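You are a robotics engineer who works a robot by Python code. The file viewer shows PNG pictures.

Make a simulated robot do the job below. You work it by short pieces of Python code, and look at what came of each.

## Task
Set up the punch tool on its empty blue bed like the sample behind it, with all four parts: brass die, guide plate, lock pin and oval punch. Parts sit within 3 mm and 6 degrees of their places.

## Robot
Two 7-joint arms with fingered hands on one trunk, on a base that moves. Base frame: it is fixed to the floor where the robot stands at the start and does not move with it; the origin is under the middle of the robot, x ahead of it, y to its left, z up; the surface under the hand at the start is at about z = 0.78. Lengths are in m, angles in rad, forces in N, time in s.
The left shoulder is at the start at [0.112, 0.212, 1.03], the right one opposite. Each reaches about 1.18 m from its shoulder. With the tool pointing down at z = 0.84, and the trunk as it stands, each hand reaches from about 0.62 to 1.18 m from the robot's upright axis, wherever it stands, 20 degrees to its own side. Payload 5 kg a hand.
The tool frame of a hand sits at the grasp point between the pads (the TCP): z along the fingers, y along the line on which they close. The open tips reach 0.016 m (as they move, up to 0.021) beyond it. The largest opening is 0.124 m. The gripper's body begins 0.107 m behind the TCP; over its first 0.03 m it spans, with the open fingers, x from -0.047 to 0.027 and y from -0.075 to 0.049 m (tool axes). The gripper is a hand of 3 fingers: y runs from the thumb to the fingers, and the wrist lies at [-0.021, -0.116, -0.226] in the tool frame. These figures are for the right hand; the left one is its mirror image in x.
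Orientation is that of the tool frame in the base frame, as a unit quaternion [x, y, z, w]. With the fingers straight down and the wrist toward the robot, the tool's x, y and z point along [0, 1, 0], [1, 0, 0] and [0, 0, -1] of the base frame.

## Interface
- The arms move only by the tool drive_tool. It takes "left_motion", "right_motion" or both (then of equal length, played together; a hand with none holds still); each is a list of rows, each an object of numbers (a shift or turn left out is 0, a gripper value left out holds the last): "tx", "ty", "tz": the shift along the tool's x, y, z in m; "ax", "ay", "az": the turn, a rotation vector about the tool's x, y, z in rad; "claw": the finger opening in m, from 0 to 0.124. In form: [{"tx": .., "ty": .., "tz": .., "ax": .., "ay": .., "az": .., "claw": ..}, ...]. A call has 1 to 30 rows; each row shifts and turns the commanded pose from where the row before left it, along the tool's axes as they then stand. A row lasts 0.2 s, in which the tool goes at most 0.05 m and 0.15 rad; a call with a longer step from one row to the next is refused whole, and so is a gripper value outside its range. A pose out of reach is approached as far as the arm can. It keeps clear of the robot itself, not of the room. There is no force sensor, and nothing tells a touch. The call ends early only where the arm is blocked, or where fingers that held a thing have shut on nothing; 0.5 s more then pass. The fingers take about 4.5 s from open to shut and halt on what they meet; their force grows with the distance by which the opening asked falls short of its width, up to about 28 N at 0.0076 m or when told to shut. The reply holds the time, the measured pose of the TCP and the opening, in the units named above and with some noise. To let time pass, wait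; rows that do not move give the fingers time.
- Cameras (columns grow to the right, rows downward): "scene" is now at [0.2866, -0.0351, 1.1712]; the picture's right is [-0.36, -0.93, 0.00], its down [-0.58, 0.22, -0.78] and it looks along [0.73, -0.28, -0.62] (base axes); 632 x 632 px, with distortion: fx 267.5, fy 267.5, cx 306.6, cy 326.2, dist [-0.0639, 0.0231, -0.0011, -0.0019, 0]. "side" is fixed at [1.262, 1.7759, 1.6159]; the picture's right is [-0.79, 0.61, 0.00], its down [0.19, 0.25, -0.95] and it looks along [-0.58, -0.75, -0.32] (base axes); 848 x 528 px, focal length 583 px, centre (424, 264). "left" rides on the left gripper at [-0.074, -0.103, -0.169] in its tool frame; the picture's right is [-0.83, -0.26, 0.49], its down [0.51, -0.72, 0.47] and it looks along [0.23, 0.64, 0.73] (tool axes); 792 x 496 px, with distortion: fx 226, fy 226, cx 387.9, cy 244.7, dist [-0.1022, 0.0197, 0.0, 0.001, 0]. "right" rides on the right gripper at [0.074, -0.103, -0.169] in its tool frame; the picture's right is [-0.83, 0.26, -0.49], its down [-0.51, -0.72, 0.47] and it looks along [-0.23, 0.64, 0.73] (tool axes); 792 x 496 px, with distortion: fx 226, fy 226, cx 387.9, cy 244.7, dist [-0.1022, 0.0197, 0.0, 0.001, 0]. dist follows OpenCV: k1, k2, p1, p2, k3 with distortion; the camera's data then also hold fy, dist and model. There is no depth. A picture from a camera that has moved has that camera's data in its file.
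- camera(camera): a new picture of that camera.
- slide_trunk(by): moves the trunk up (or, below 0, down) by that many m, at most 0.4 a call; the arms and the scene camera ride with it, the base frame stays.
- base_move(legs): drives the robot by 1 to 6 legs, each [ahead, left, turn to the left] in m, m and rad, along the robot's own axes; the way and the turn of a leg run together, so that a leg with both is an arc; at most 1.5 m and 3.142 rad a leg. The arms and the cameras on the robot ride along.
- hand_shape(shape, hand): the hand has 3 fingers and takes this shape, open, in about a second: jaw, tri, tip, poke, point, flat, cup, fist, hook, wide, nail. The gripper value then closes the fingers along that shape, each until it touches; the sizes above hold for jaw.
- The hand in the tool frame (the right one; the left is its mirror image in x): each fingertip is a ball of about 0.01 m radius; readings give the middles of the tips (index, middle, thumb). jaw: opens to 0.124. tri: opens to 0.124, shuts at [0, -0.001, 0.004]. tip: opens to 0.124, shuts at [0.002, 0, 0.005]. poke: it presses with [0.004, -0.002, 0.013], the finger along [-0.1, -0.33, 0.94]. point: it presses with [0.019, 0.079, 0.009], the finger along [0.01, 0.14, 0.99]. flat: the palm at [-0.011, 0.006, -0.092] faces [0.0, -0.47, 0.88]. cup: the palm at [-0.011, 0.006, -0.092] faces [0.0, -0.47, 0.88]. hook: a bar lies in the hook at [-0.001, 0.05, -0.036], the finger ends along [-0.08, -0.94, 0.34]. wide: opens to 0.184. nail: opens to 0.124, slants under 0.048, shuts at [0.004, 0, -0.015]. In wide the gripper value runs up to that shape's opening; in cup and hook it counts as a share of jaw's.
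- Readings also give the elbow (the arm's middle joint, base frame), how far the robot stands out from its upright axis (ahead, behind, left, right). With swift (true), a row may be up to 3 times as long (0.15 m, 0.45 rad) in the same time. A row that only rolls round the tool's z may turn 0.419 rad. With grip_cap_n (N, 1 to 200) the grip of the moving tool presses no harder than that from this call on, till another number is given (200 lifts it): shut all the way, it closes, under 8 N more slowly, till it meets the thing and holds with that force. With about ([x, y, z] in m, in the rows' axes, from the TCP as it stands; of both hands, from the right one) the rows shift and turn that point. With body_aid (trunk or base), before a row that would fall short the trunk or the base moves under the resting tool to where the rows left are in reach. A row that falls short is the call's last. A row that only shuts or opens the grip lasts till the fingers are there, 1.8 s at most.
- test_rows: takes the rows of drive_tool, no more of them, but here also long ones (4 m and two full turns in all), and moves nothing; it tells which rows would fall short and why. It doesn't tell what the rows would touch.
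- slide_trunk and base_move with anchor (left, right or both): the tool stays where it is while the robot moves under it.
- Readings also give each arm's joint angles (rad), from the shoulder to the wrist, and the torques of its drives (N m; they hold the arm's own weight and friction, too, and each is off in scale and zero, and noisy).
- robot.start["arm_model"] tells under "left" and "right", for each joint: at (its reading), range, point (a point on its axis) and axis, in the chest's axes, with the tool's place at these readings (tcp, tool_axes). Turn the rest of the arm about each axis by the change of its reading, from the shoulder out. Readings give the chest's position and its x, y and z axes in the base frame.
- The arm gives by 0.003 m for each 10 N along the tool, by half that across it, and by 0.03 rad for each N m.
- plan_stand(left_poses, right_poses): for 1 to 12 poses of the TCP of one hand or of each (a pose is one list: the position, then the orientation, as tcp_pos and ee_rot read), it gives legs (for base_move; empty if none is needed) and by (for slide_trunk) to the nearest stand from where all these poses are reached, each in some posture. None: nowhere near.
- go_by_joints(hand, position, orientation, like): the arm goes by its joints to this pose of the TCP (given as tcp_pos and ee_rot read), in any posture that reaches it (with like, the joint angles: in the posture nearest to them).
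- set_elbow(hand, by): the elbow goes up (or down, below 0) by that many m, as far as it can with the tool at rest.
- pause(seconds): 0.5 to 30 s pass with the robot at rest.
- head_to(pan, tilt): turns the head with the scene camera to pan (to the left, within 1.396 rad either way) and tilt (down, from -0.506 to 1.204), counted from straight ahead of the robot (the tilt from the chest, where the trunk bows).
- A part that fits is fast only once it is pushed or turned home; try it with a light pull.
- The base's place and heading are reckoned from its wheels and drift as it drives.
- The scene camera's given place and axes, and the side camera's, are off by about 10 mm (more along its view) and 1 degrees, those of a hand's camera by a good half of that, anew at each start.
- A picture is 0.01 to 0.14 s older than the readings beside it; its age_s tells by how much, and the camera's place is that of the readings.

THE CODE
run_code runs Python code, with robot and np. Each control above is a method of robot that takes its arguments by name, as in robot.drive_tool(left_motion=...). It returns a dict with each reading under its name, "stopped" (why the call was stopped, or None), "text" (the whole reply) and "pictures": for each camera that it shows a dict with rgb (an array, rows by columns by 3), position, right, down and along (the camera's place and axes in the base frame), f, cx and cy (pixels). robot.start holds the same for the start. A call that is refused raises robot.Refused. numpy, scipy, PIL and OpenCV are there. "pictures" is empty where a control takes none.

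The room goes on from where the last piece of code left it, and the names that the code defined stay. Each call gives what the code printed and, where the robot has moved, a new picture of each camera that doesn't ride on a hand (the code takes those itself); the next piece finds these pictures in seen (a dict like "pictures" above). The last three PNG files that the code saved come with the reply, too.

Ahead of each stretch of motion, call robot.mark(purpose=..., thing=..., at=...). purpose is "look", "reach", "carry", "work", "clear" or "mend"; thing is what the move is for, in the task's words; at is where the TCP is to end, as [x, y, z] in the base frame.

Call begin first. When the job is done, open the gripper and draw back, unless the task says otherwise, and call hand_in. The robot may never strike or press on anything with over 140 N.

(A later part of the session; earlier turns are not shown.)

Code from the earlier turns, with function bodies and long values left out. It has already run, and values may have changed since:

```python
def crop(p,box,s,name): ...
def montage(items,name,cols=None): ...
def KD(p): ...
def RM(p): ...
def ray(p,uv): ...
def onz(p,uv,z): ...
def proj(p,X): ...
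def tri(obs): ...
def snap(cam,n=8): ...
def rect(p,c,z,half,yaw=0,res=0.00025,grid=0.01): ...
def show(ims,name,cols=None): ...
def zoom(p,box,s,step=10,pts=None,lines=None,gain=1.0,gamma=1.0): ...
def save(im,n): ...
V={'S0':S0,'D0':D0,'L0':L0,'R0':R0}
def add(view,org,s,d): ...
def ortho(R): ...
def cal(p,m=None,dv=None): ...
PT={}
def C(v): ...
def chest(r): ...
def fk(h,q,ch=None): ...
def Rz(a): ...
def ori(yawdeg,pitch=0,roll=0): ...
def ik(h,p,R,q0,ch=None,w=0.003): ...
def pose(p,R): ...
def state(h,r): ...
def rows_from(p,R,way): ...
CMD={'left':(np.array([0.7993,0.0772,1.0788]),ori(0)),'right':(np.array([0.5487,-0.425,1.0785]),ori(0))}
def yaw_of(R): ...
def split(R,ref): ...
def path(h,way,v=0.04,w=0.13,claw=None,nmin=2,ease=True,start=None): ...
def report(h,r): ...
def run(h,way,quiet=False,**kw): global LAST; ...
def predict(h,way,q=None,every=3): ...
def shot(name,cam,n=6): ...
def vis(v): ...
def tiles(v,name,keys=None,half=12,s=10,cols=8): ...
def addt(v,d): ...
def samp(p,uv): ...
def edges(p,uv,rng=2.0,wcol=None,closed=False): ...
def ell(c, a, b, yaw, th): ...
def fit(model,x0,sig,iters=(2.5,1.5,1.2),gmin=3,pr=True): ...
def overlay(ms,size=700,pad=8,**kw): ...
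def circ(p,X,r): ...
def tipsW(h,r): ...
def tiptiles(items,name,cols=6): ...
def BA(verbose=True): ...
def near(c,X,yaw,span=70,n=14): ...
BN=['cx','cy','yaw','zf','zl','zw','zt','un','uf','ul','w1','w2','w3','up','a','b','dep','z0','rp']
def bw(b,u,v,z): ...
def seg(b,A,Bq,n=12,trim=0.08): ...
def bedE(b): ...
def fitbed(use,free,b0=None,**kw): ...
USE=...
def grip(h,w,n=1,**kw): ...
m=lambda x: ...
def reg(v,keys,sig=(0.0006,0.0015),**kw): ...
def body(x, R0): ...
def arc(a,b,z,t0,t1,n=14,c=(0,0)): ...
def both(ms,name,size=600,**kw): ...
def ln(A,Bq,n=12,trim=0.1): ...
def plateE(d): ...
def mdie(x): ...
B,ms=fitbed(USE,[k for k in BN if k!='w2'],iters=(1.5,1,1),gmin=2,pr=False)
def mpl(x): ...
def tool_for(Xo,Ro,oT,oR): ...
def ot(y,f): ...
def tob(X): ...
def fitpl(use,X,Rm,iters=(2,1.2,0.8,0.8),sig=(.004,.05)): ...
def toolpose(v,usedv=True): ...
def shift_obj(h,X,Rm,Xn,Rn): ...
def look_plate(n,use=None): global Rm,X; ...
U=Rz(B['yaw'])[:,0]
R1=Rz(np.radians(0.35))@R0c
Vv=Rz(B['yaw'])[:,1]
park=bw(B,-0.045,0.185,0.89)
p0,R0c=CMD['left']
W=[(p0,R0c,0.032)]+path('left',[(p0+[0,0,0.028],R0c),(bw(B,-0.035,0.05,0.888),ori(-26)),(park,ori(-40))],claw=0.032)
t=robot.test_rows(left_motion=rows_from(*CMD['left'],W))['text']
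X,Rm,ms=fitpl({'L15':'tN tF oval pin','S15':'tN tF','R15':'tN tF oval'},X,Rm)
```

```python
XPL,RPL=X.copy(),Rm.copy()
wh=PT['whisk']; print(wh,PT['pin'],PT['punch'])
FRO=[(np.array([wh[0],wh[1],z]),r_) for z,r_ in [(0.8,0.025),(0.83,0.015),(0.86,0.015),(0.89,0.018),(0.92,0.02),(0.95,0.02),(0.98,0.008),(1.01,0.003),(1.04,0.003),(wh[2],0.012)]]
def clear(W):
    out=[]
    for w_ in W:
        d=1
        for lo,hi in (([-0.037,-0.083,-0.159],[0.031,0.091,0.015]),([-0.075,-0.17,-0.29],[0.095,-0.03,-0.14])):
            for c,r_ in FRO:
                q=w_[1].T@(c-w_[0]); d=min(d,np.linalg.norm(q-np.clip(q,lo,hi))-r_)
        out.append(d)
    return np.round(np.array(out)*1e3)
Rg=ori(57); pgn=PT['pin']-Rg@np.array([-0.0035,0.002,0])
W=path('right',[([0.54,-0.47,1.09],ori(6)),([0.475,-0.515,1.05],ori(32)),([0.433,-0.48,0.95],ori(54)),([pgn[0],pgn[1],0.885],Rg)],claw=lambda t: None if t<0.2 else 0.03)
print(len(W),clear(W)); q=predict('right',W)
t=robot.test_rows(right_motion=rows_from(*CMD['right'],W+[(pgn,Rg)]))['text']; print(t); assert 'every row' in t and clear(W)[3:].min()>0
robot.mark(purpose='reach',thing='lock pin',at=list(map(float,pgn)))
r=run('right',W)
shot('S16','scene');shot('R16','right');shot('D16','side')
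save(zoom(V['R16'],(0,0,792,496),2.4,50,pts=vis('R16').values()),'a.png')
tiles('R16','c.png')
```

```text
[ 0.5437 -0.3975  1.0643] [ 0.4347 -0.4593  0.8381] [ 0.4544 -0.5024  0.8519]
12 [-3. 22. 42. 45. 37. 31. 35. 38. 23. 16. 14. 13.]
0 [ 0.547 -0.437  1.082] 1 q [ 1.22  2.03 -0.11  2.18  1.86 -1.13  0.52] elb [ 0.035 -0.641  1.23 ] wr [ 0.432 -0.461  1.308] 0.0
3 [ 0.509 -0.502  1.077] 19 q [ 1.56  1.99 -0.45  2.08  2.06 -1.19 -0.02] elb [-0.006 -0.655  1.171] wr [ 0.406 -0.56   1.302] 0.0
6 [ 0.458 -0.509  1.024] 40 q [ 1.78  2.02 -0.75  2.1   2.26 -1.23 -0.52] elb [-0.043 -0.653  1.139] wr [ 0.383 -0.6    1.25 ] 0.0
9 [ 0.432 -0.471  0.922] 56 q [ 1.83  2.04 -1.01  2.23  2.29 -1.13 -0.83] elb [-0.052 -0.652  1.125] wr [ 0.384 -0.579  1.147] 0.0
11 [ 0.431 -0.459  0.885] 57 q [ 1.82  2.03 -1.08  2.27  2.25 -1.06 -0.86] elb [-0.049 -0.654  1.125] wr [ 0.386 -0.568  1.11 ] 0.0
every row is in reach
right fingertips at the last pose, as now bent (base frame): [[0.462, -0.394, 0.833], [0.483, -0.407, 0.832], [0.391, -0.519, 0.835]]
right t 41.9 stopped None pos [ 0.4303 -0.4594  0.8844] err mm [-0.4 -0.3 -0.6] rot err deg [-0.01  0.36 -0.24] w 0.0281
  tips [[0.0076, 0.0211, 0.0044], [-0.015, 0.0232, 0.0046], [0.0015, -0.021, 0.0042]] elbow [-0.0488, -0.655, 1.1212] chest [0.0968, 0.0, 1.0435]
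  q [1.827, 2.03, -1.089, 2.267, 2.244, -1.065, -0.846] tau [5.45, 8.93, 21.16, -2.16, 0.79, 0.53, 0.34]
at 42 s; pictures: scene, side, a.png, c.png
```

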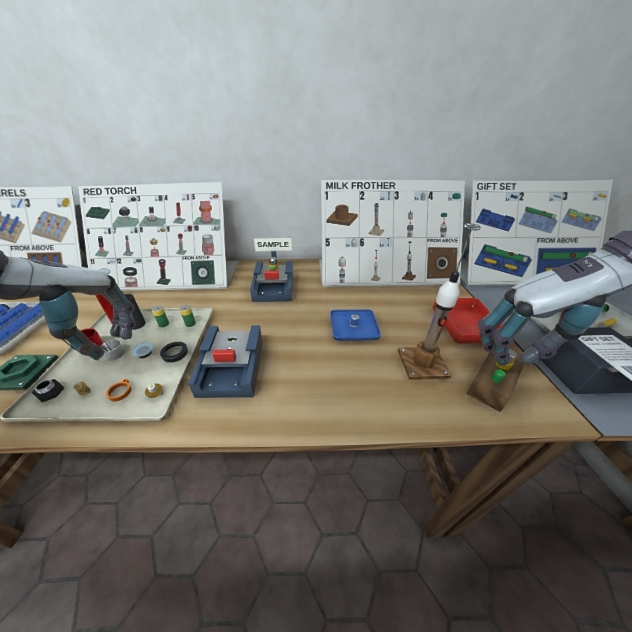

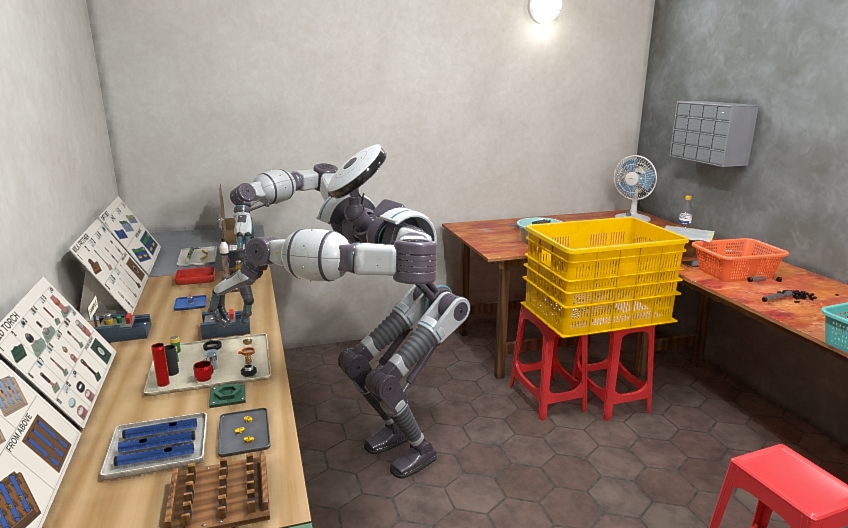

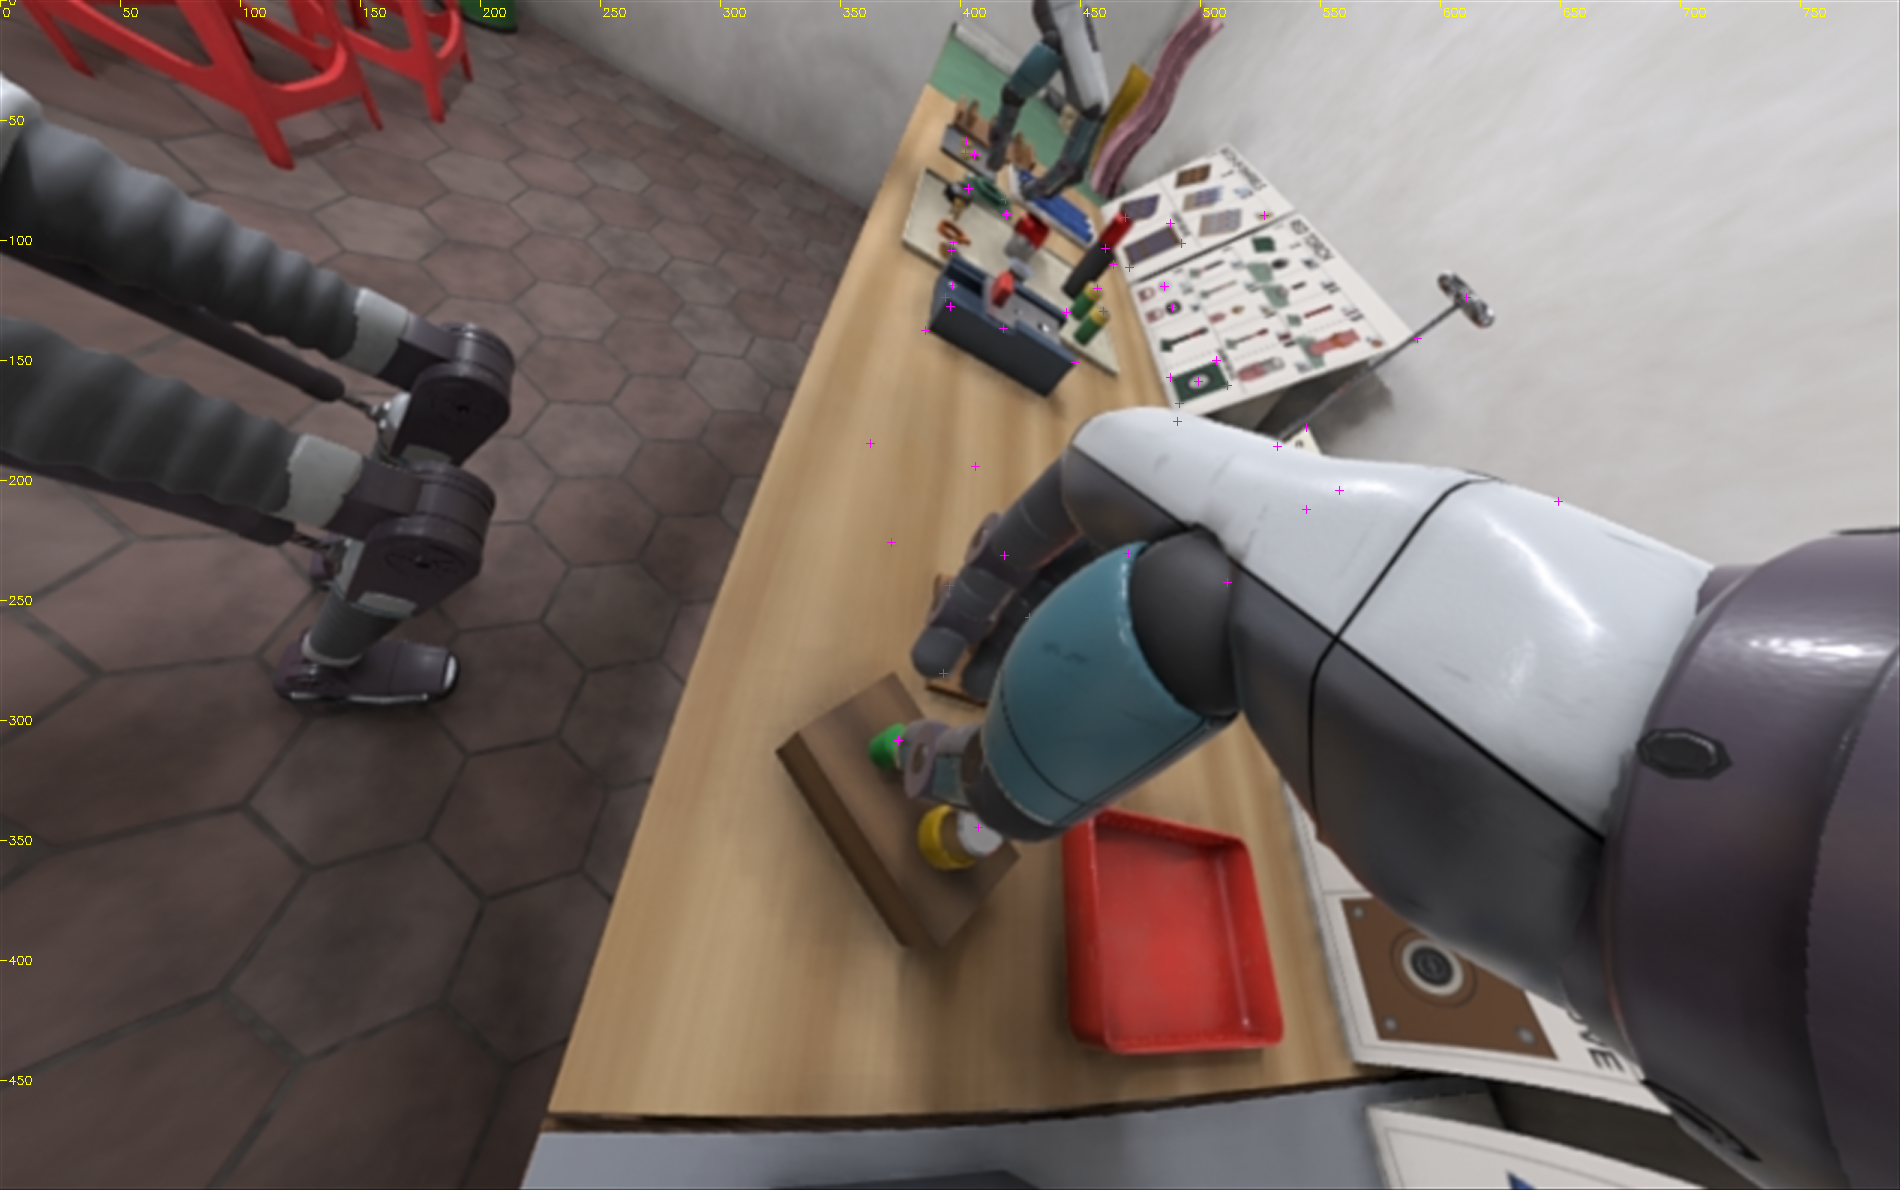

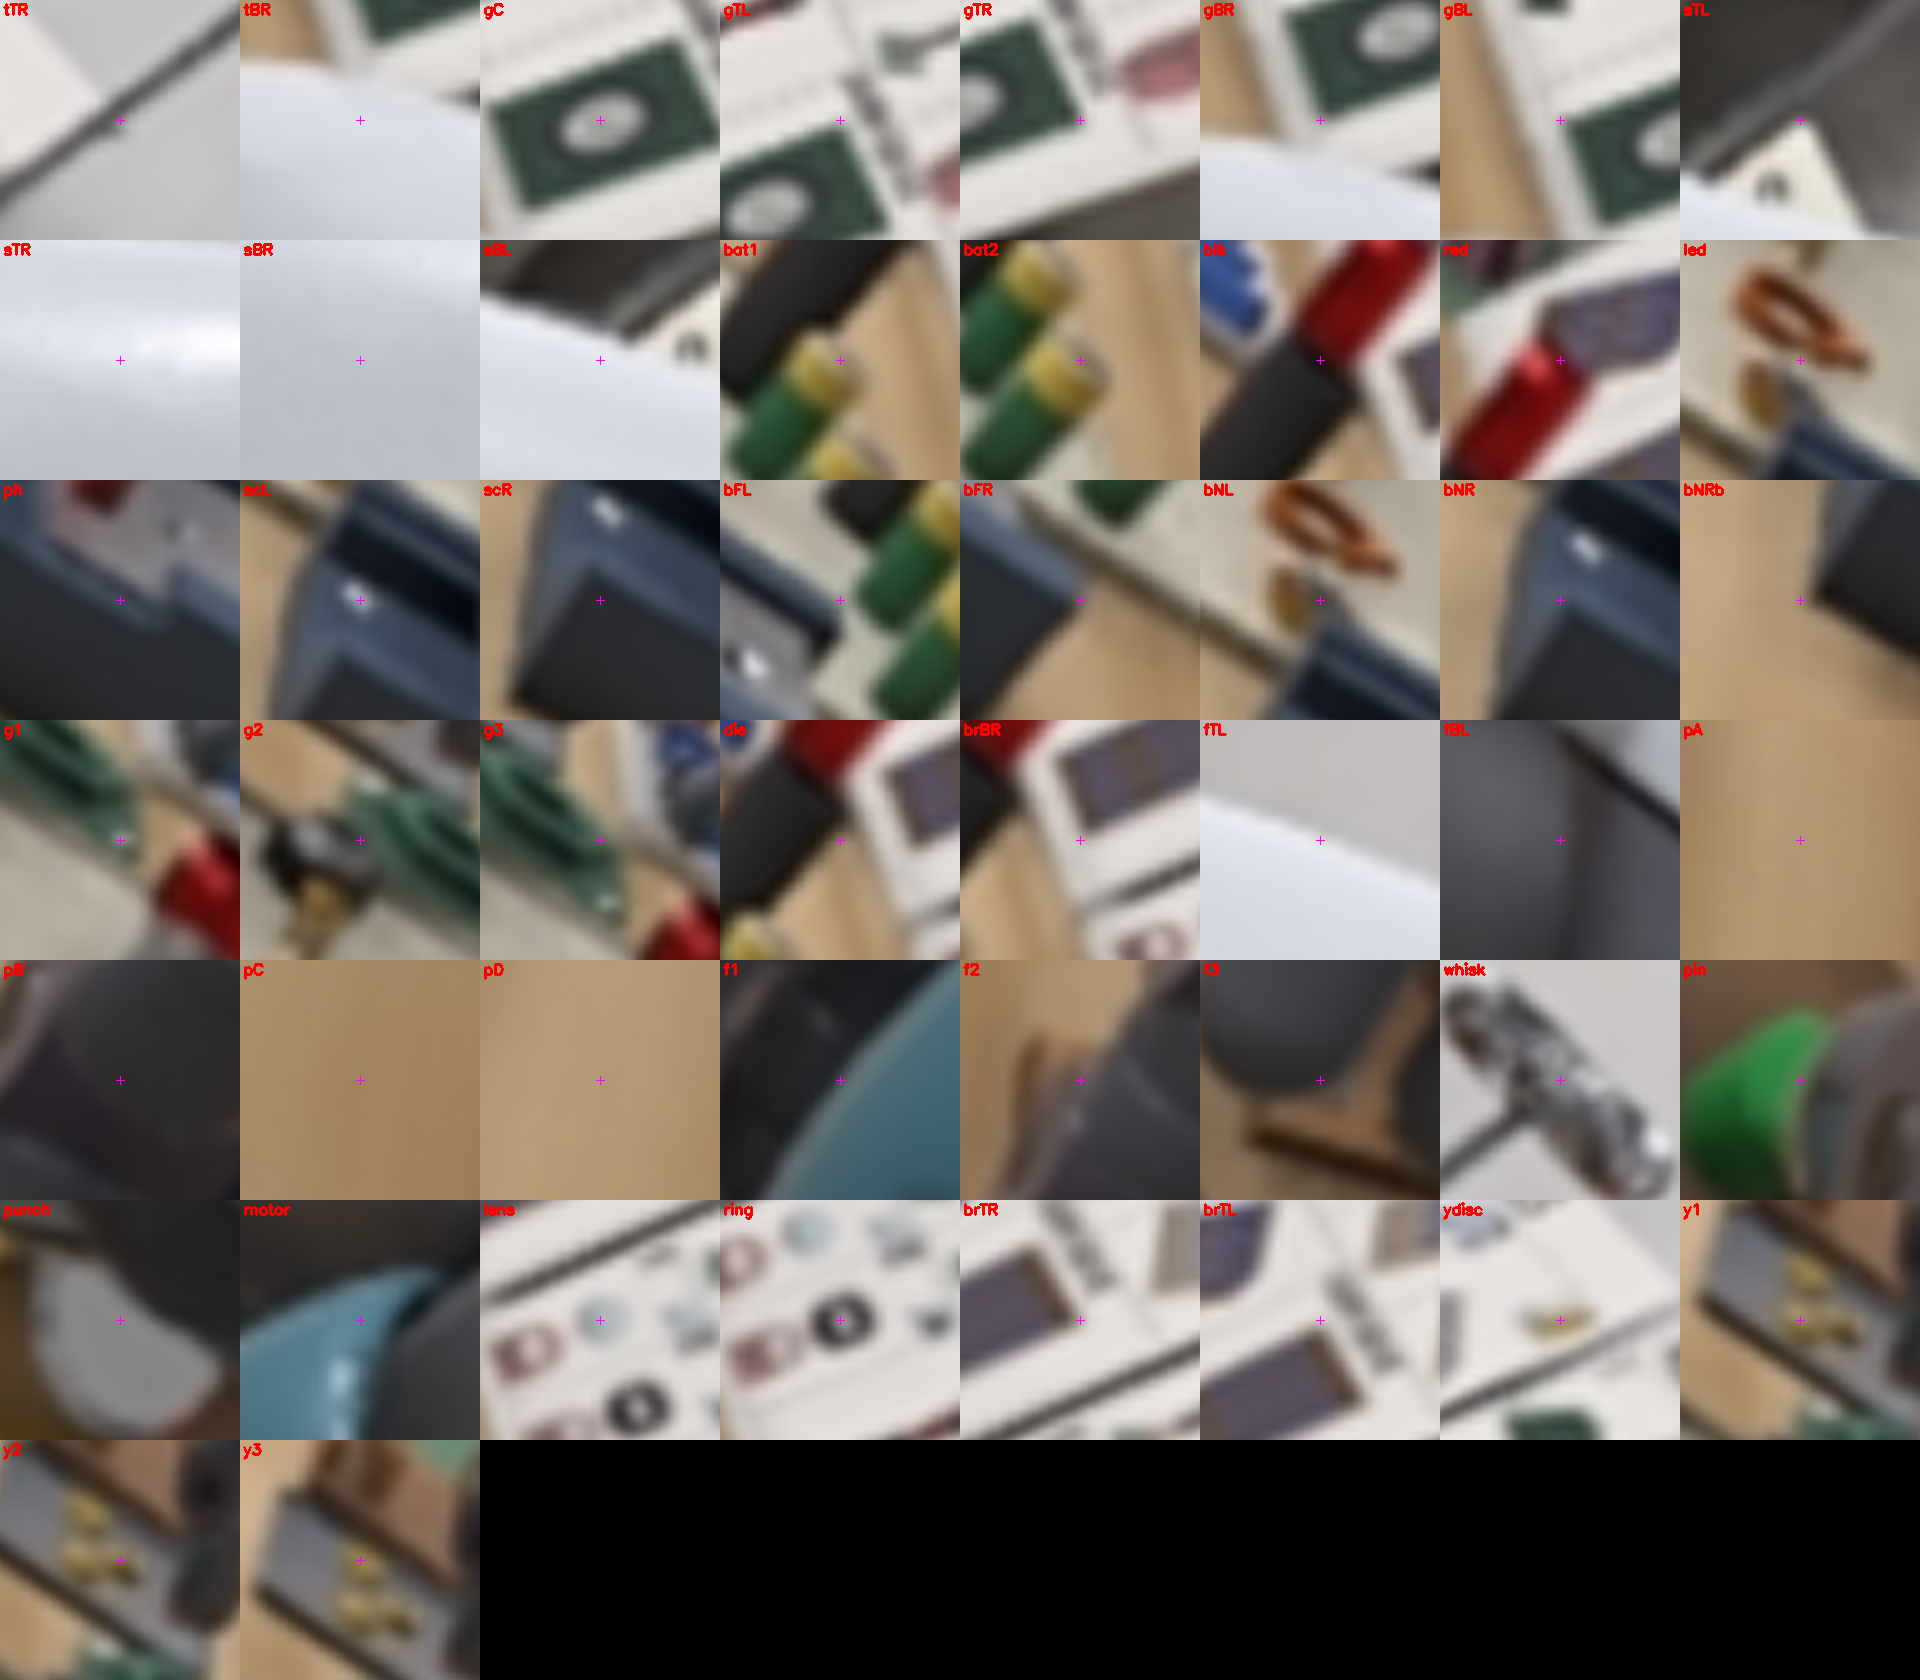

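```python
addt('R16',dict(gC=(602,123),gTL=(838,124),gTR=(1083,123),gBR=(1324,121),gBL=(1563,123),sTL=(1804,120),bat1=(838,358),bat2=(1080,357),scL=(358,599),bFR=(1083,598),bNR=(1566,598),bNRb=(1806,599),g1=(120,838),whisk=(1562,1088),lens=(603,1320),ring=(842,1321),brTR=(1079,1321),brTL=(1320,1323),ydisc=(1561,1321)))
add('R16',(0,0),2.4,dict(hA=(896,671),hB=(798,732),hC=(938,953),hD=(1020,857),hBb=(775,751)))
add('R0',(180,100),4,dict(hB=(437,1376),hC=(712,1319)))
add('S0',(312,170),5,dict(hA=(810,1054),hB=(995,1138),hC=(1059,964),hD=(896,894),hBb=(940,1206)))
BA(['ph','pin','punch','hA','hB','hC','hD','hBb'])
B,ms=fitbed(USE,[k for k in BN if k!='w2'],iters=(1.5,1,1),gmin=2,pr=False); print({k:round(float(v),4) for k,v in B.items()})
cS,cR,cH=C('S0'),C('R0'),C('R16')
def az(c,X): d=c['position']-X; return np.degrees(np.arctan2(d[1],d[0]))
def cyl(c,T,X,r_,z0,z1,parts='tbLR',yaw=0,b=None,span=80):
    a=az(c,X)-yaw; b=b or r_; out=[]
    t=np.degrees(np.arctan2(np.sin(np.radians(a))/r_,np.cos(np.radians(a))/b))
    if 't' in parts: out.append(T(arc(r_,b,z1,t+180-span,t+180+span,12)))
    if 'n' in parts: out.append(T(arc(r_,b,z1,t-span,t+span,12)))
    if 'b' in parts: out.append(T(arc(r_,b,z0,t-span,t+span,12)))
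    for k,s in (('R',90),('L',-90)):
        if k in parts: out.append(T(ln(arc(r_,b,z0,t+s,t+s,1)[0],arc(r_,b,z1,t+s,t+s,1)[0],8)))
    return out
G=(-1,1,0)
def m(x):
    T=lambda Q:np.asarray(Q)+[x[0],x[1],0]; X=PT['pin']
    return [(cS,e,G) for e in cyl(cS,T,X,x[2],x[3],x[4])]+[(cR,e,G) for e in cyl(cR,T,X,x[2],x[3],x[4],'tb')]+[(cH,e,G) for e in cyl(cH,T,X,x[2],x[3],x[4],'bL')]
xn=fit(m,[*PT['pin'][:2],0.008,0.822,0.838],[.005]*5); ims=overlay(m(xn),600)
Y=(0,1,-1)
def m(x):
    T=body(np.r_[x[0],x[1],0,0,0,0],Rz(x[6])); X=PT['punch']; y=np.degrees(x[6])
    return [(cS,e,Y) for e in cyl(cS,T,X,x[2],x[3],x[4],'bLR',y,x[5])]+[(cR,e,Y) for e in cyl(cR,T,X,x[2],x[3],x[4],'bLR',y,x[5])]+[(cH,e,Y) for e in cyl(cH,T,X,x[2],x[3],x[4],'bR',y,x[5])]
xu=fit(m,[*PT['punch'][:2],0.014,0.822,0.836,0.0135,np.radians(-65)],[.005]*6+[1]); show(ims+overlay(m(xu),600),'a.png',3)
```

```text
scene [ 0.0026 -0.0062 -0.0144  0.0018  0.0069  0.0166] [0.0007 0.0009 0.0006 0.0016 0.0012 0.0012]
side [-0.002   0.0076  0.0075  0.0017  0.0096  0.0013] [0.0026 0.0025 0.0023 0.0011 0.0012 0.0018]
left [-0.0005 -0.0059  0.0063 -0.0021  0.0035  0.0006] [0.0004 0.0005 0.0005 0.0014 0.0011 0.001 ]
right [0.0008 0.0003 0.0072 0.0045 0.004  0.0061] [0.0005 0.0006 0.0006 0.0011 0.0011 0.0011]
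S0 rms 0.29 [ 0.   0.   0.  -0.4  0.2 -0.2] [('hA', array([-0.2, -1.5]))]
D0 rms 0.3 [-0. -0. -0.  0. -0.  0.] [('blk', array([-1.2, -0.2])), ('bFL', array([-0.2,  1.1]))]
L0 rms 0.2 [ 0.3  0.  -0.1 -0.4  0.9 -0.1] []
R0 rms 0.22 [ 0.1 -0.  -0.   0.2  0.1  0.2] []
L1 rms 0.12 [-0.2  0.3  0.  -1.4 -0.8  0.2] []
L2 rms 0.27 [ 0.1 -0.3  0.1  0.6  0.3 -0. ] []
L4 rms 0.24 [-0.2 -0.   0.1  1.  -0.6 -0.1] []
L8 rms 0.16 [-0.  -0.  -0.1  0.   0.3 -0. ] []
R16 rms 0.19 [-0.1  0.   0.  -0.1 -0.  -0.1] []
ph [ 0.6926 -0.0318  0.8012] [0.0004 0.0004 0.0009]
pin [ 0.435  -0.459   0.8384] [0.0005 0.0008 0.0011]
punch [ 0.4547 -0.502   0.8522] [0.0005 0.0009 0.0012]
hA [ 0.4505 -0.4214  0.8211] [0.0007 0.0006 0.0011]
hB [ 0.3962 -0.4466  0.8217] [0.0005 0.0005 0.0009]
hC [ 0.441  -0.5466  0.8186] [0.0005 0.0006 0.0011]
hD [ 0.4951 -0.5207  0.8206] [0.0007 0.0006 0.001 ]
hBb [ 0.3963 -0.4453  0.7836] [0.0006 0.0006 0.0011]
{'cx': 0.6927, 'cy': -0.0317, 'yaw': -0.3676, 'zf': 0.8014, 'zl': 0.8157, 'zw': 0.8223, 'zt': 0.8322, 'un': -0.0824, 'uf': 0.0675, 'ul': -0.0077, 'w1': 0.036, 'w2': 0.0445, 'w3': 0.055, 'up': 0.0321, 'a': 0.0196, 'b': 0.0147, 'dep': 0.0089, 'z0': 0.7818, 'rp': 0.0043}
fit [ 0.4351 -0.46    0.0075  0.8213  0.839 ] 
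 sd [0.0001 0.0001 0.0001 0.0002 0.0003] rms px 0.26
fit [ 0.4548 -0.5032  0.0127  0.823   0.836   0.0138 -0.6086] 
 sd [0.0001 0.0001 0.0002 0.0003 0.005  0.0002 0.0751] rms px 0.33
at 42 s; pictures: a.png
```

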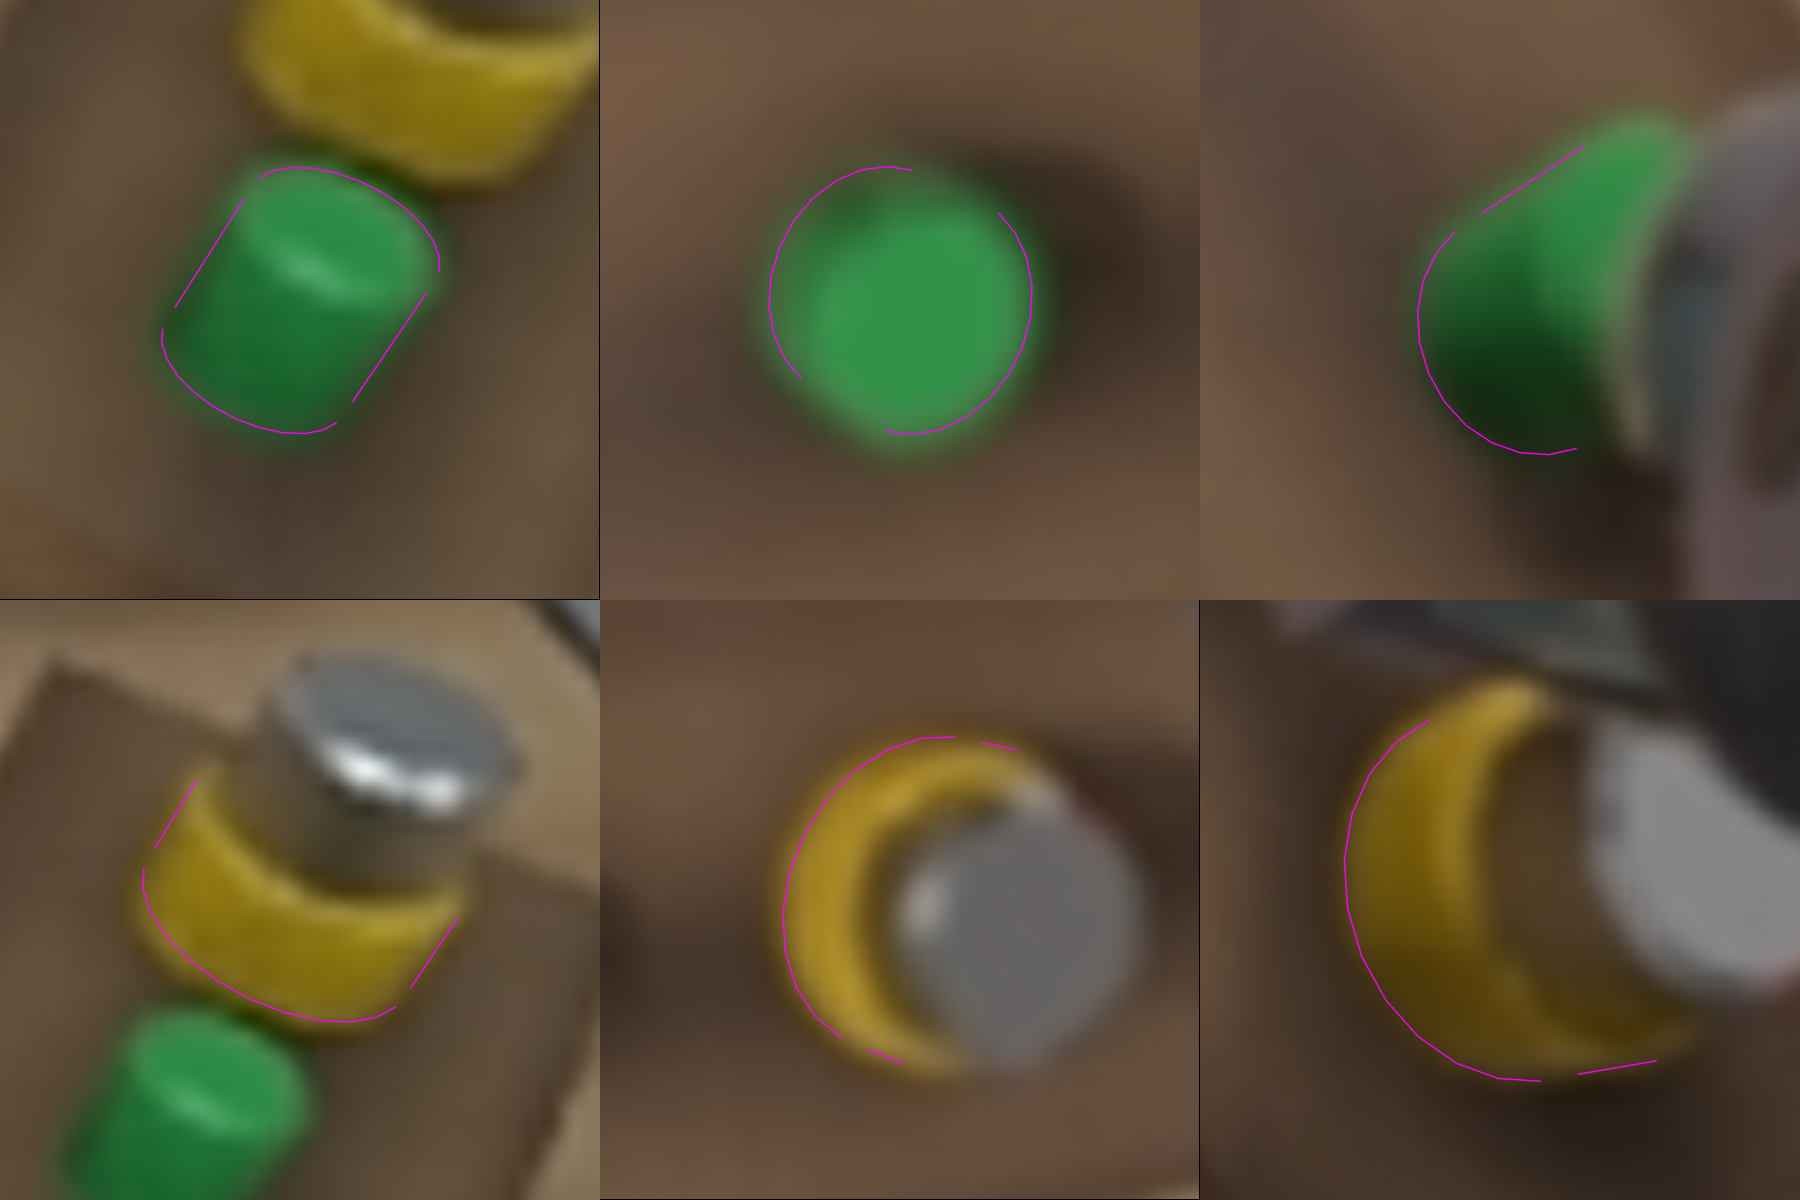

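```python
pgn=np.array([xn[0],xn[1],0.8375])-Rg@np.array([-0.003,0.0015,0])
r=run('right',path('right',[(pgn+[0,0,0.025],Rg),(pgn,Rg)],v=0.02,claw=0.022))
assert not r['stopped']
r=grip('right',0.0,1,grip_cap_n=8)
shot('S17','scene');shot('R17','right')
T=lambda Q:np.asarray(Q)+[xn[0],xn[1],0]
both([(c,e) for c in map(C,('R17','S17')) for e in cyl(c,T,PT['pin'],xn[2],xn[3],xn[4],'tnbLR')],'a.png',700,pad=22,gamma=0.8)
```

```text
right t 43.2 stopped None pos [ 0.4313 -0.4606  0.836 ] err mm [-0.5 -0.9 -1.5] rot err deg [-0.01  0.36 -0.1 ] w 0.0201
  tips [[0.008, 0.0209, 0.0052], [-0.016, 0.0203, 0.0054], [0.0003, -0.0224, 0.0043]] elbow [-0.0426, -0.6573, 1.1162] chest [0.0971, 0.0007, 1.0422]
  q [1.813, 2.021, -1.192, 2.279, 2.194, -0.979, -0.89] tau [4.85, 9.44, 20.52, -1.27, 0.73, 0.52, 0.31]
right t 44.6 stopped None pos [ 0.4311 -0.4608  0.8362] err mm [-0.7 -1.1 -1.3] rot err deg [-0.01  0.36 -0.13] w 0.0052
  tips [[0.0098, 0.0099, 0.0041], [-0.0159, 0.0134, 0.0051], [0.0002, -0.0131, 0.0036]] elbow [-0.0427, -0.6571, 1.1198] chest [0.097, 0.0008, 1.0422]
  q [1.813, 2.021, -1.192, 2.279, 2.194, -0.977, -0.89] tau [4.51, 9.22, 20.94, -1.85, 0.83, 0.45, 0.31]
at 45 s; pictures: scene, side, a.png
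```

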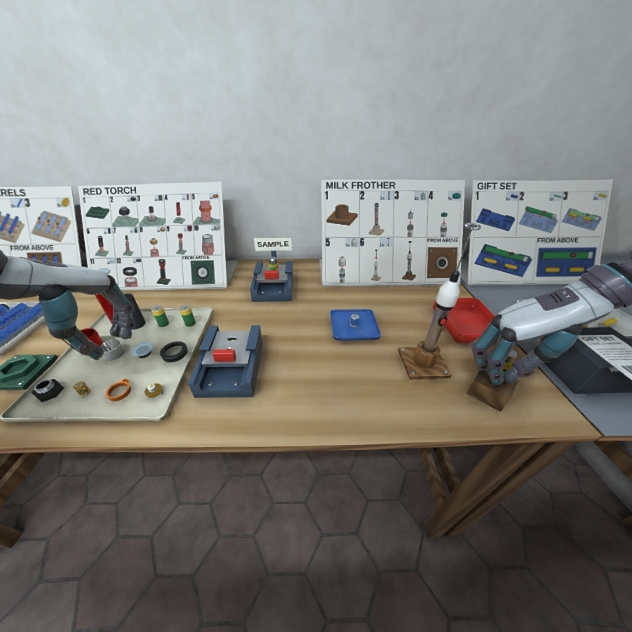

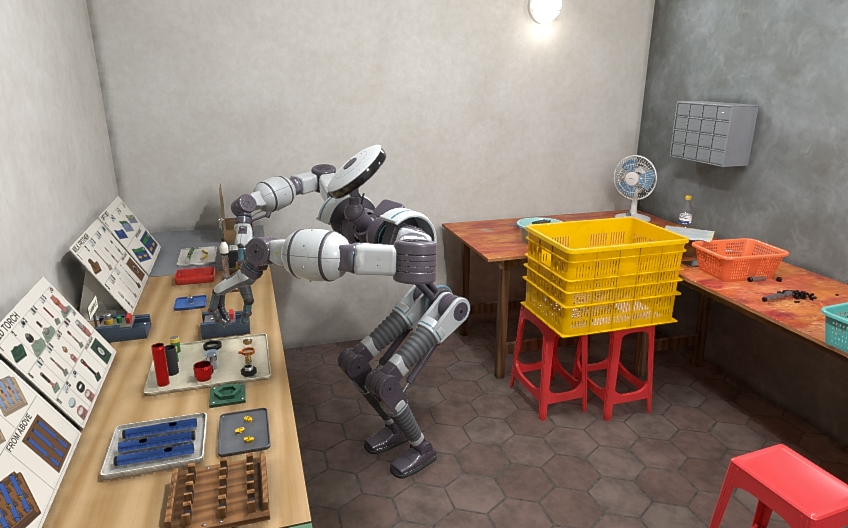

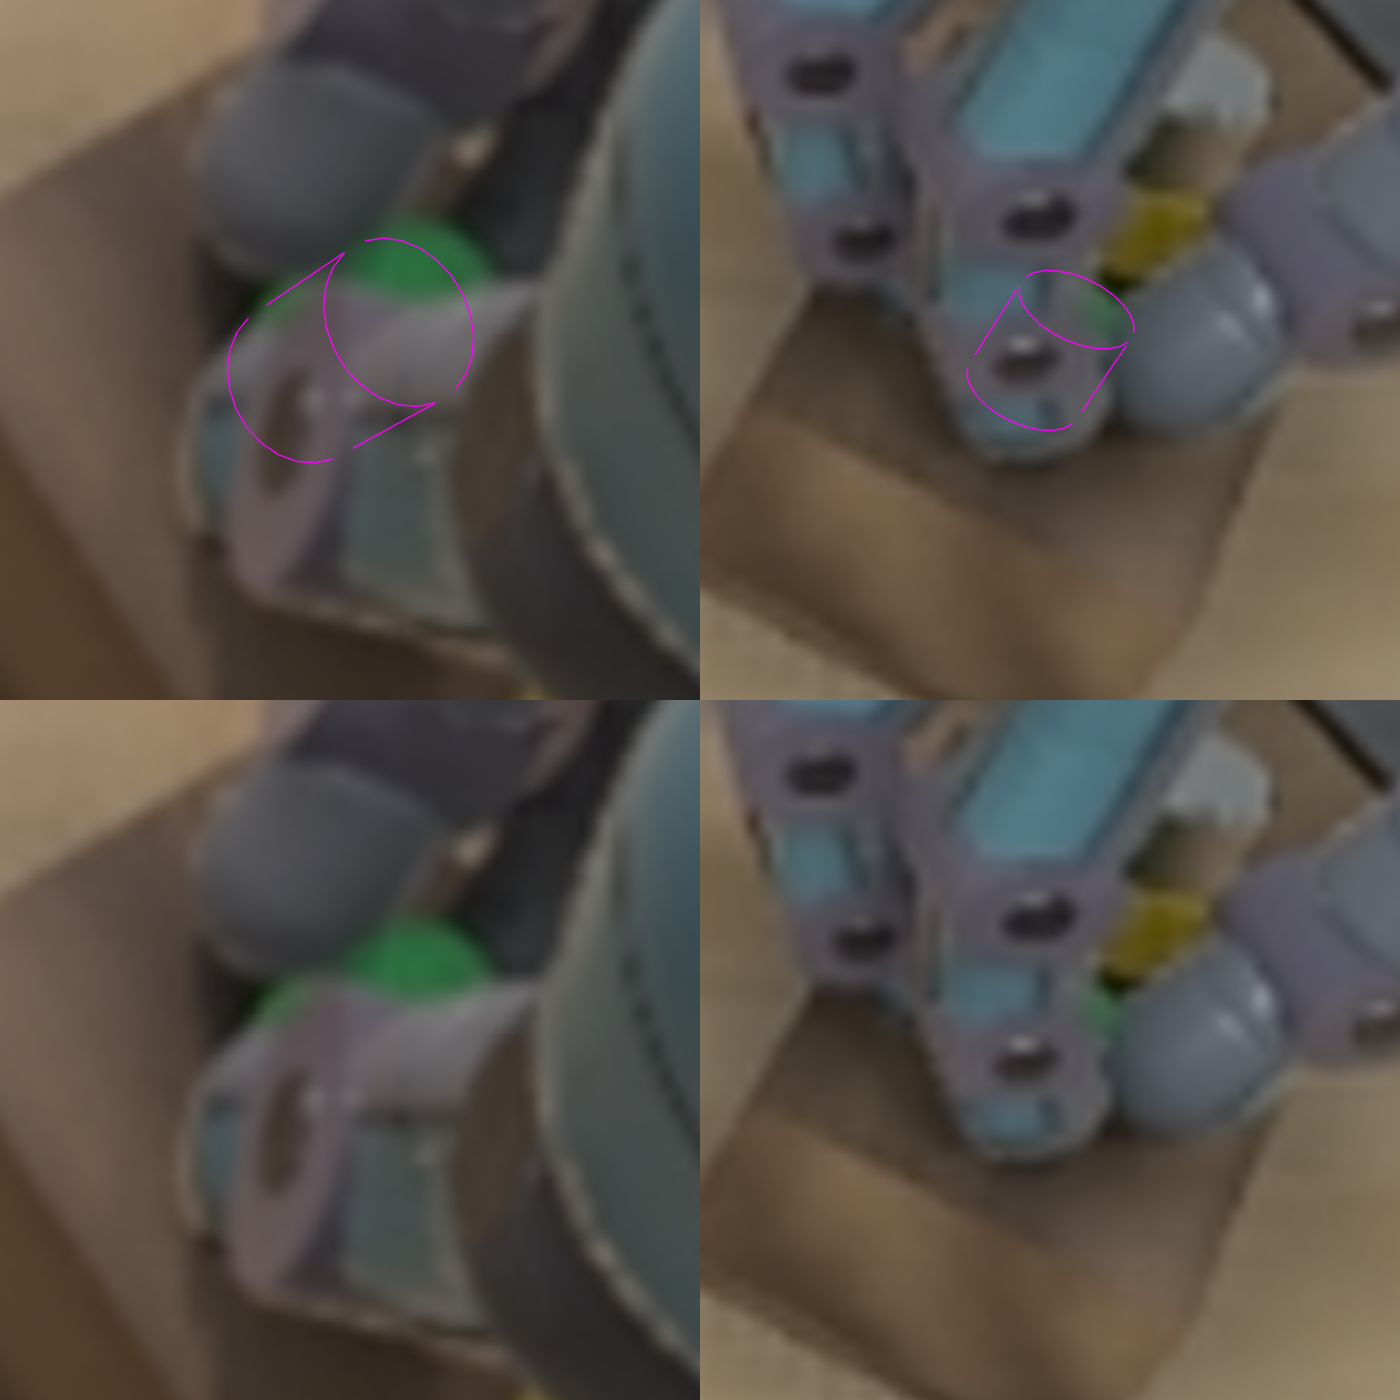

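```python
robot.mark(purpose='carry',thing='lock pin',at=[0.689,-0.033,0.84])
r=run('right',path('right',[(pgn+[0.0005,0.0005,0.055],Rg)],v=0.012))
shot('S18','scene');shot('R18','right');shot('D18','side');shot('L18','left')
T=lambda Q:np.asarray(Q)+[xn[0],xn[1],0.055]
both([(c,e) for c in map(C,('R18','S18','D18')) for e in cyl(c,T,PT['pin'],xn[2],xn[3],xn[4],'tnbLR')+cyl(c,T,PT['pin'],0.0035,xn[3]-0.033,xn[3],'bLR')],'a.png',660,pad=18,gamma=0.8)
```

```text
right t 46.4 stopped None pos [ 0.4326 -0.4581  0.8909] err mm [ 0.3  1.1 -1.6] rot err deg [-0.01  0.36 -0.13] w 0.0054
  tips [[0.0098, 0.0099, 0.0041], [-0.0143, 0.0142, 0.0047], [0.0011, -0.0127, 0.0036]] elbow [-0.0503, -0.6568, 1.1184] chest [0.097, 0.0008, 1.0422]
  q [1.833, 2.026, -1.07, 2.264, 2.25, -1.08, -0.834] tau [5.52, 8.55, 21.27, -2.72, 0.89, 0.45, 0.31]
at 46 s; pictures: scene, side, a.png
```

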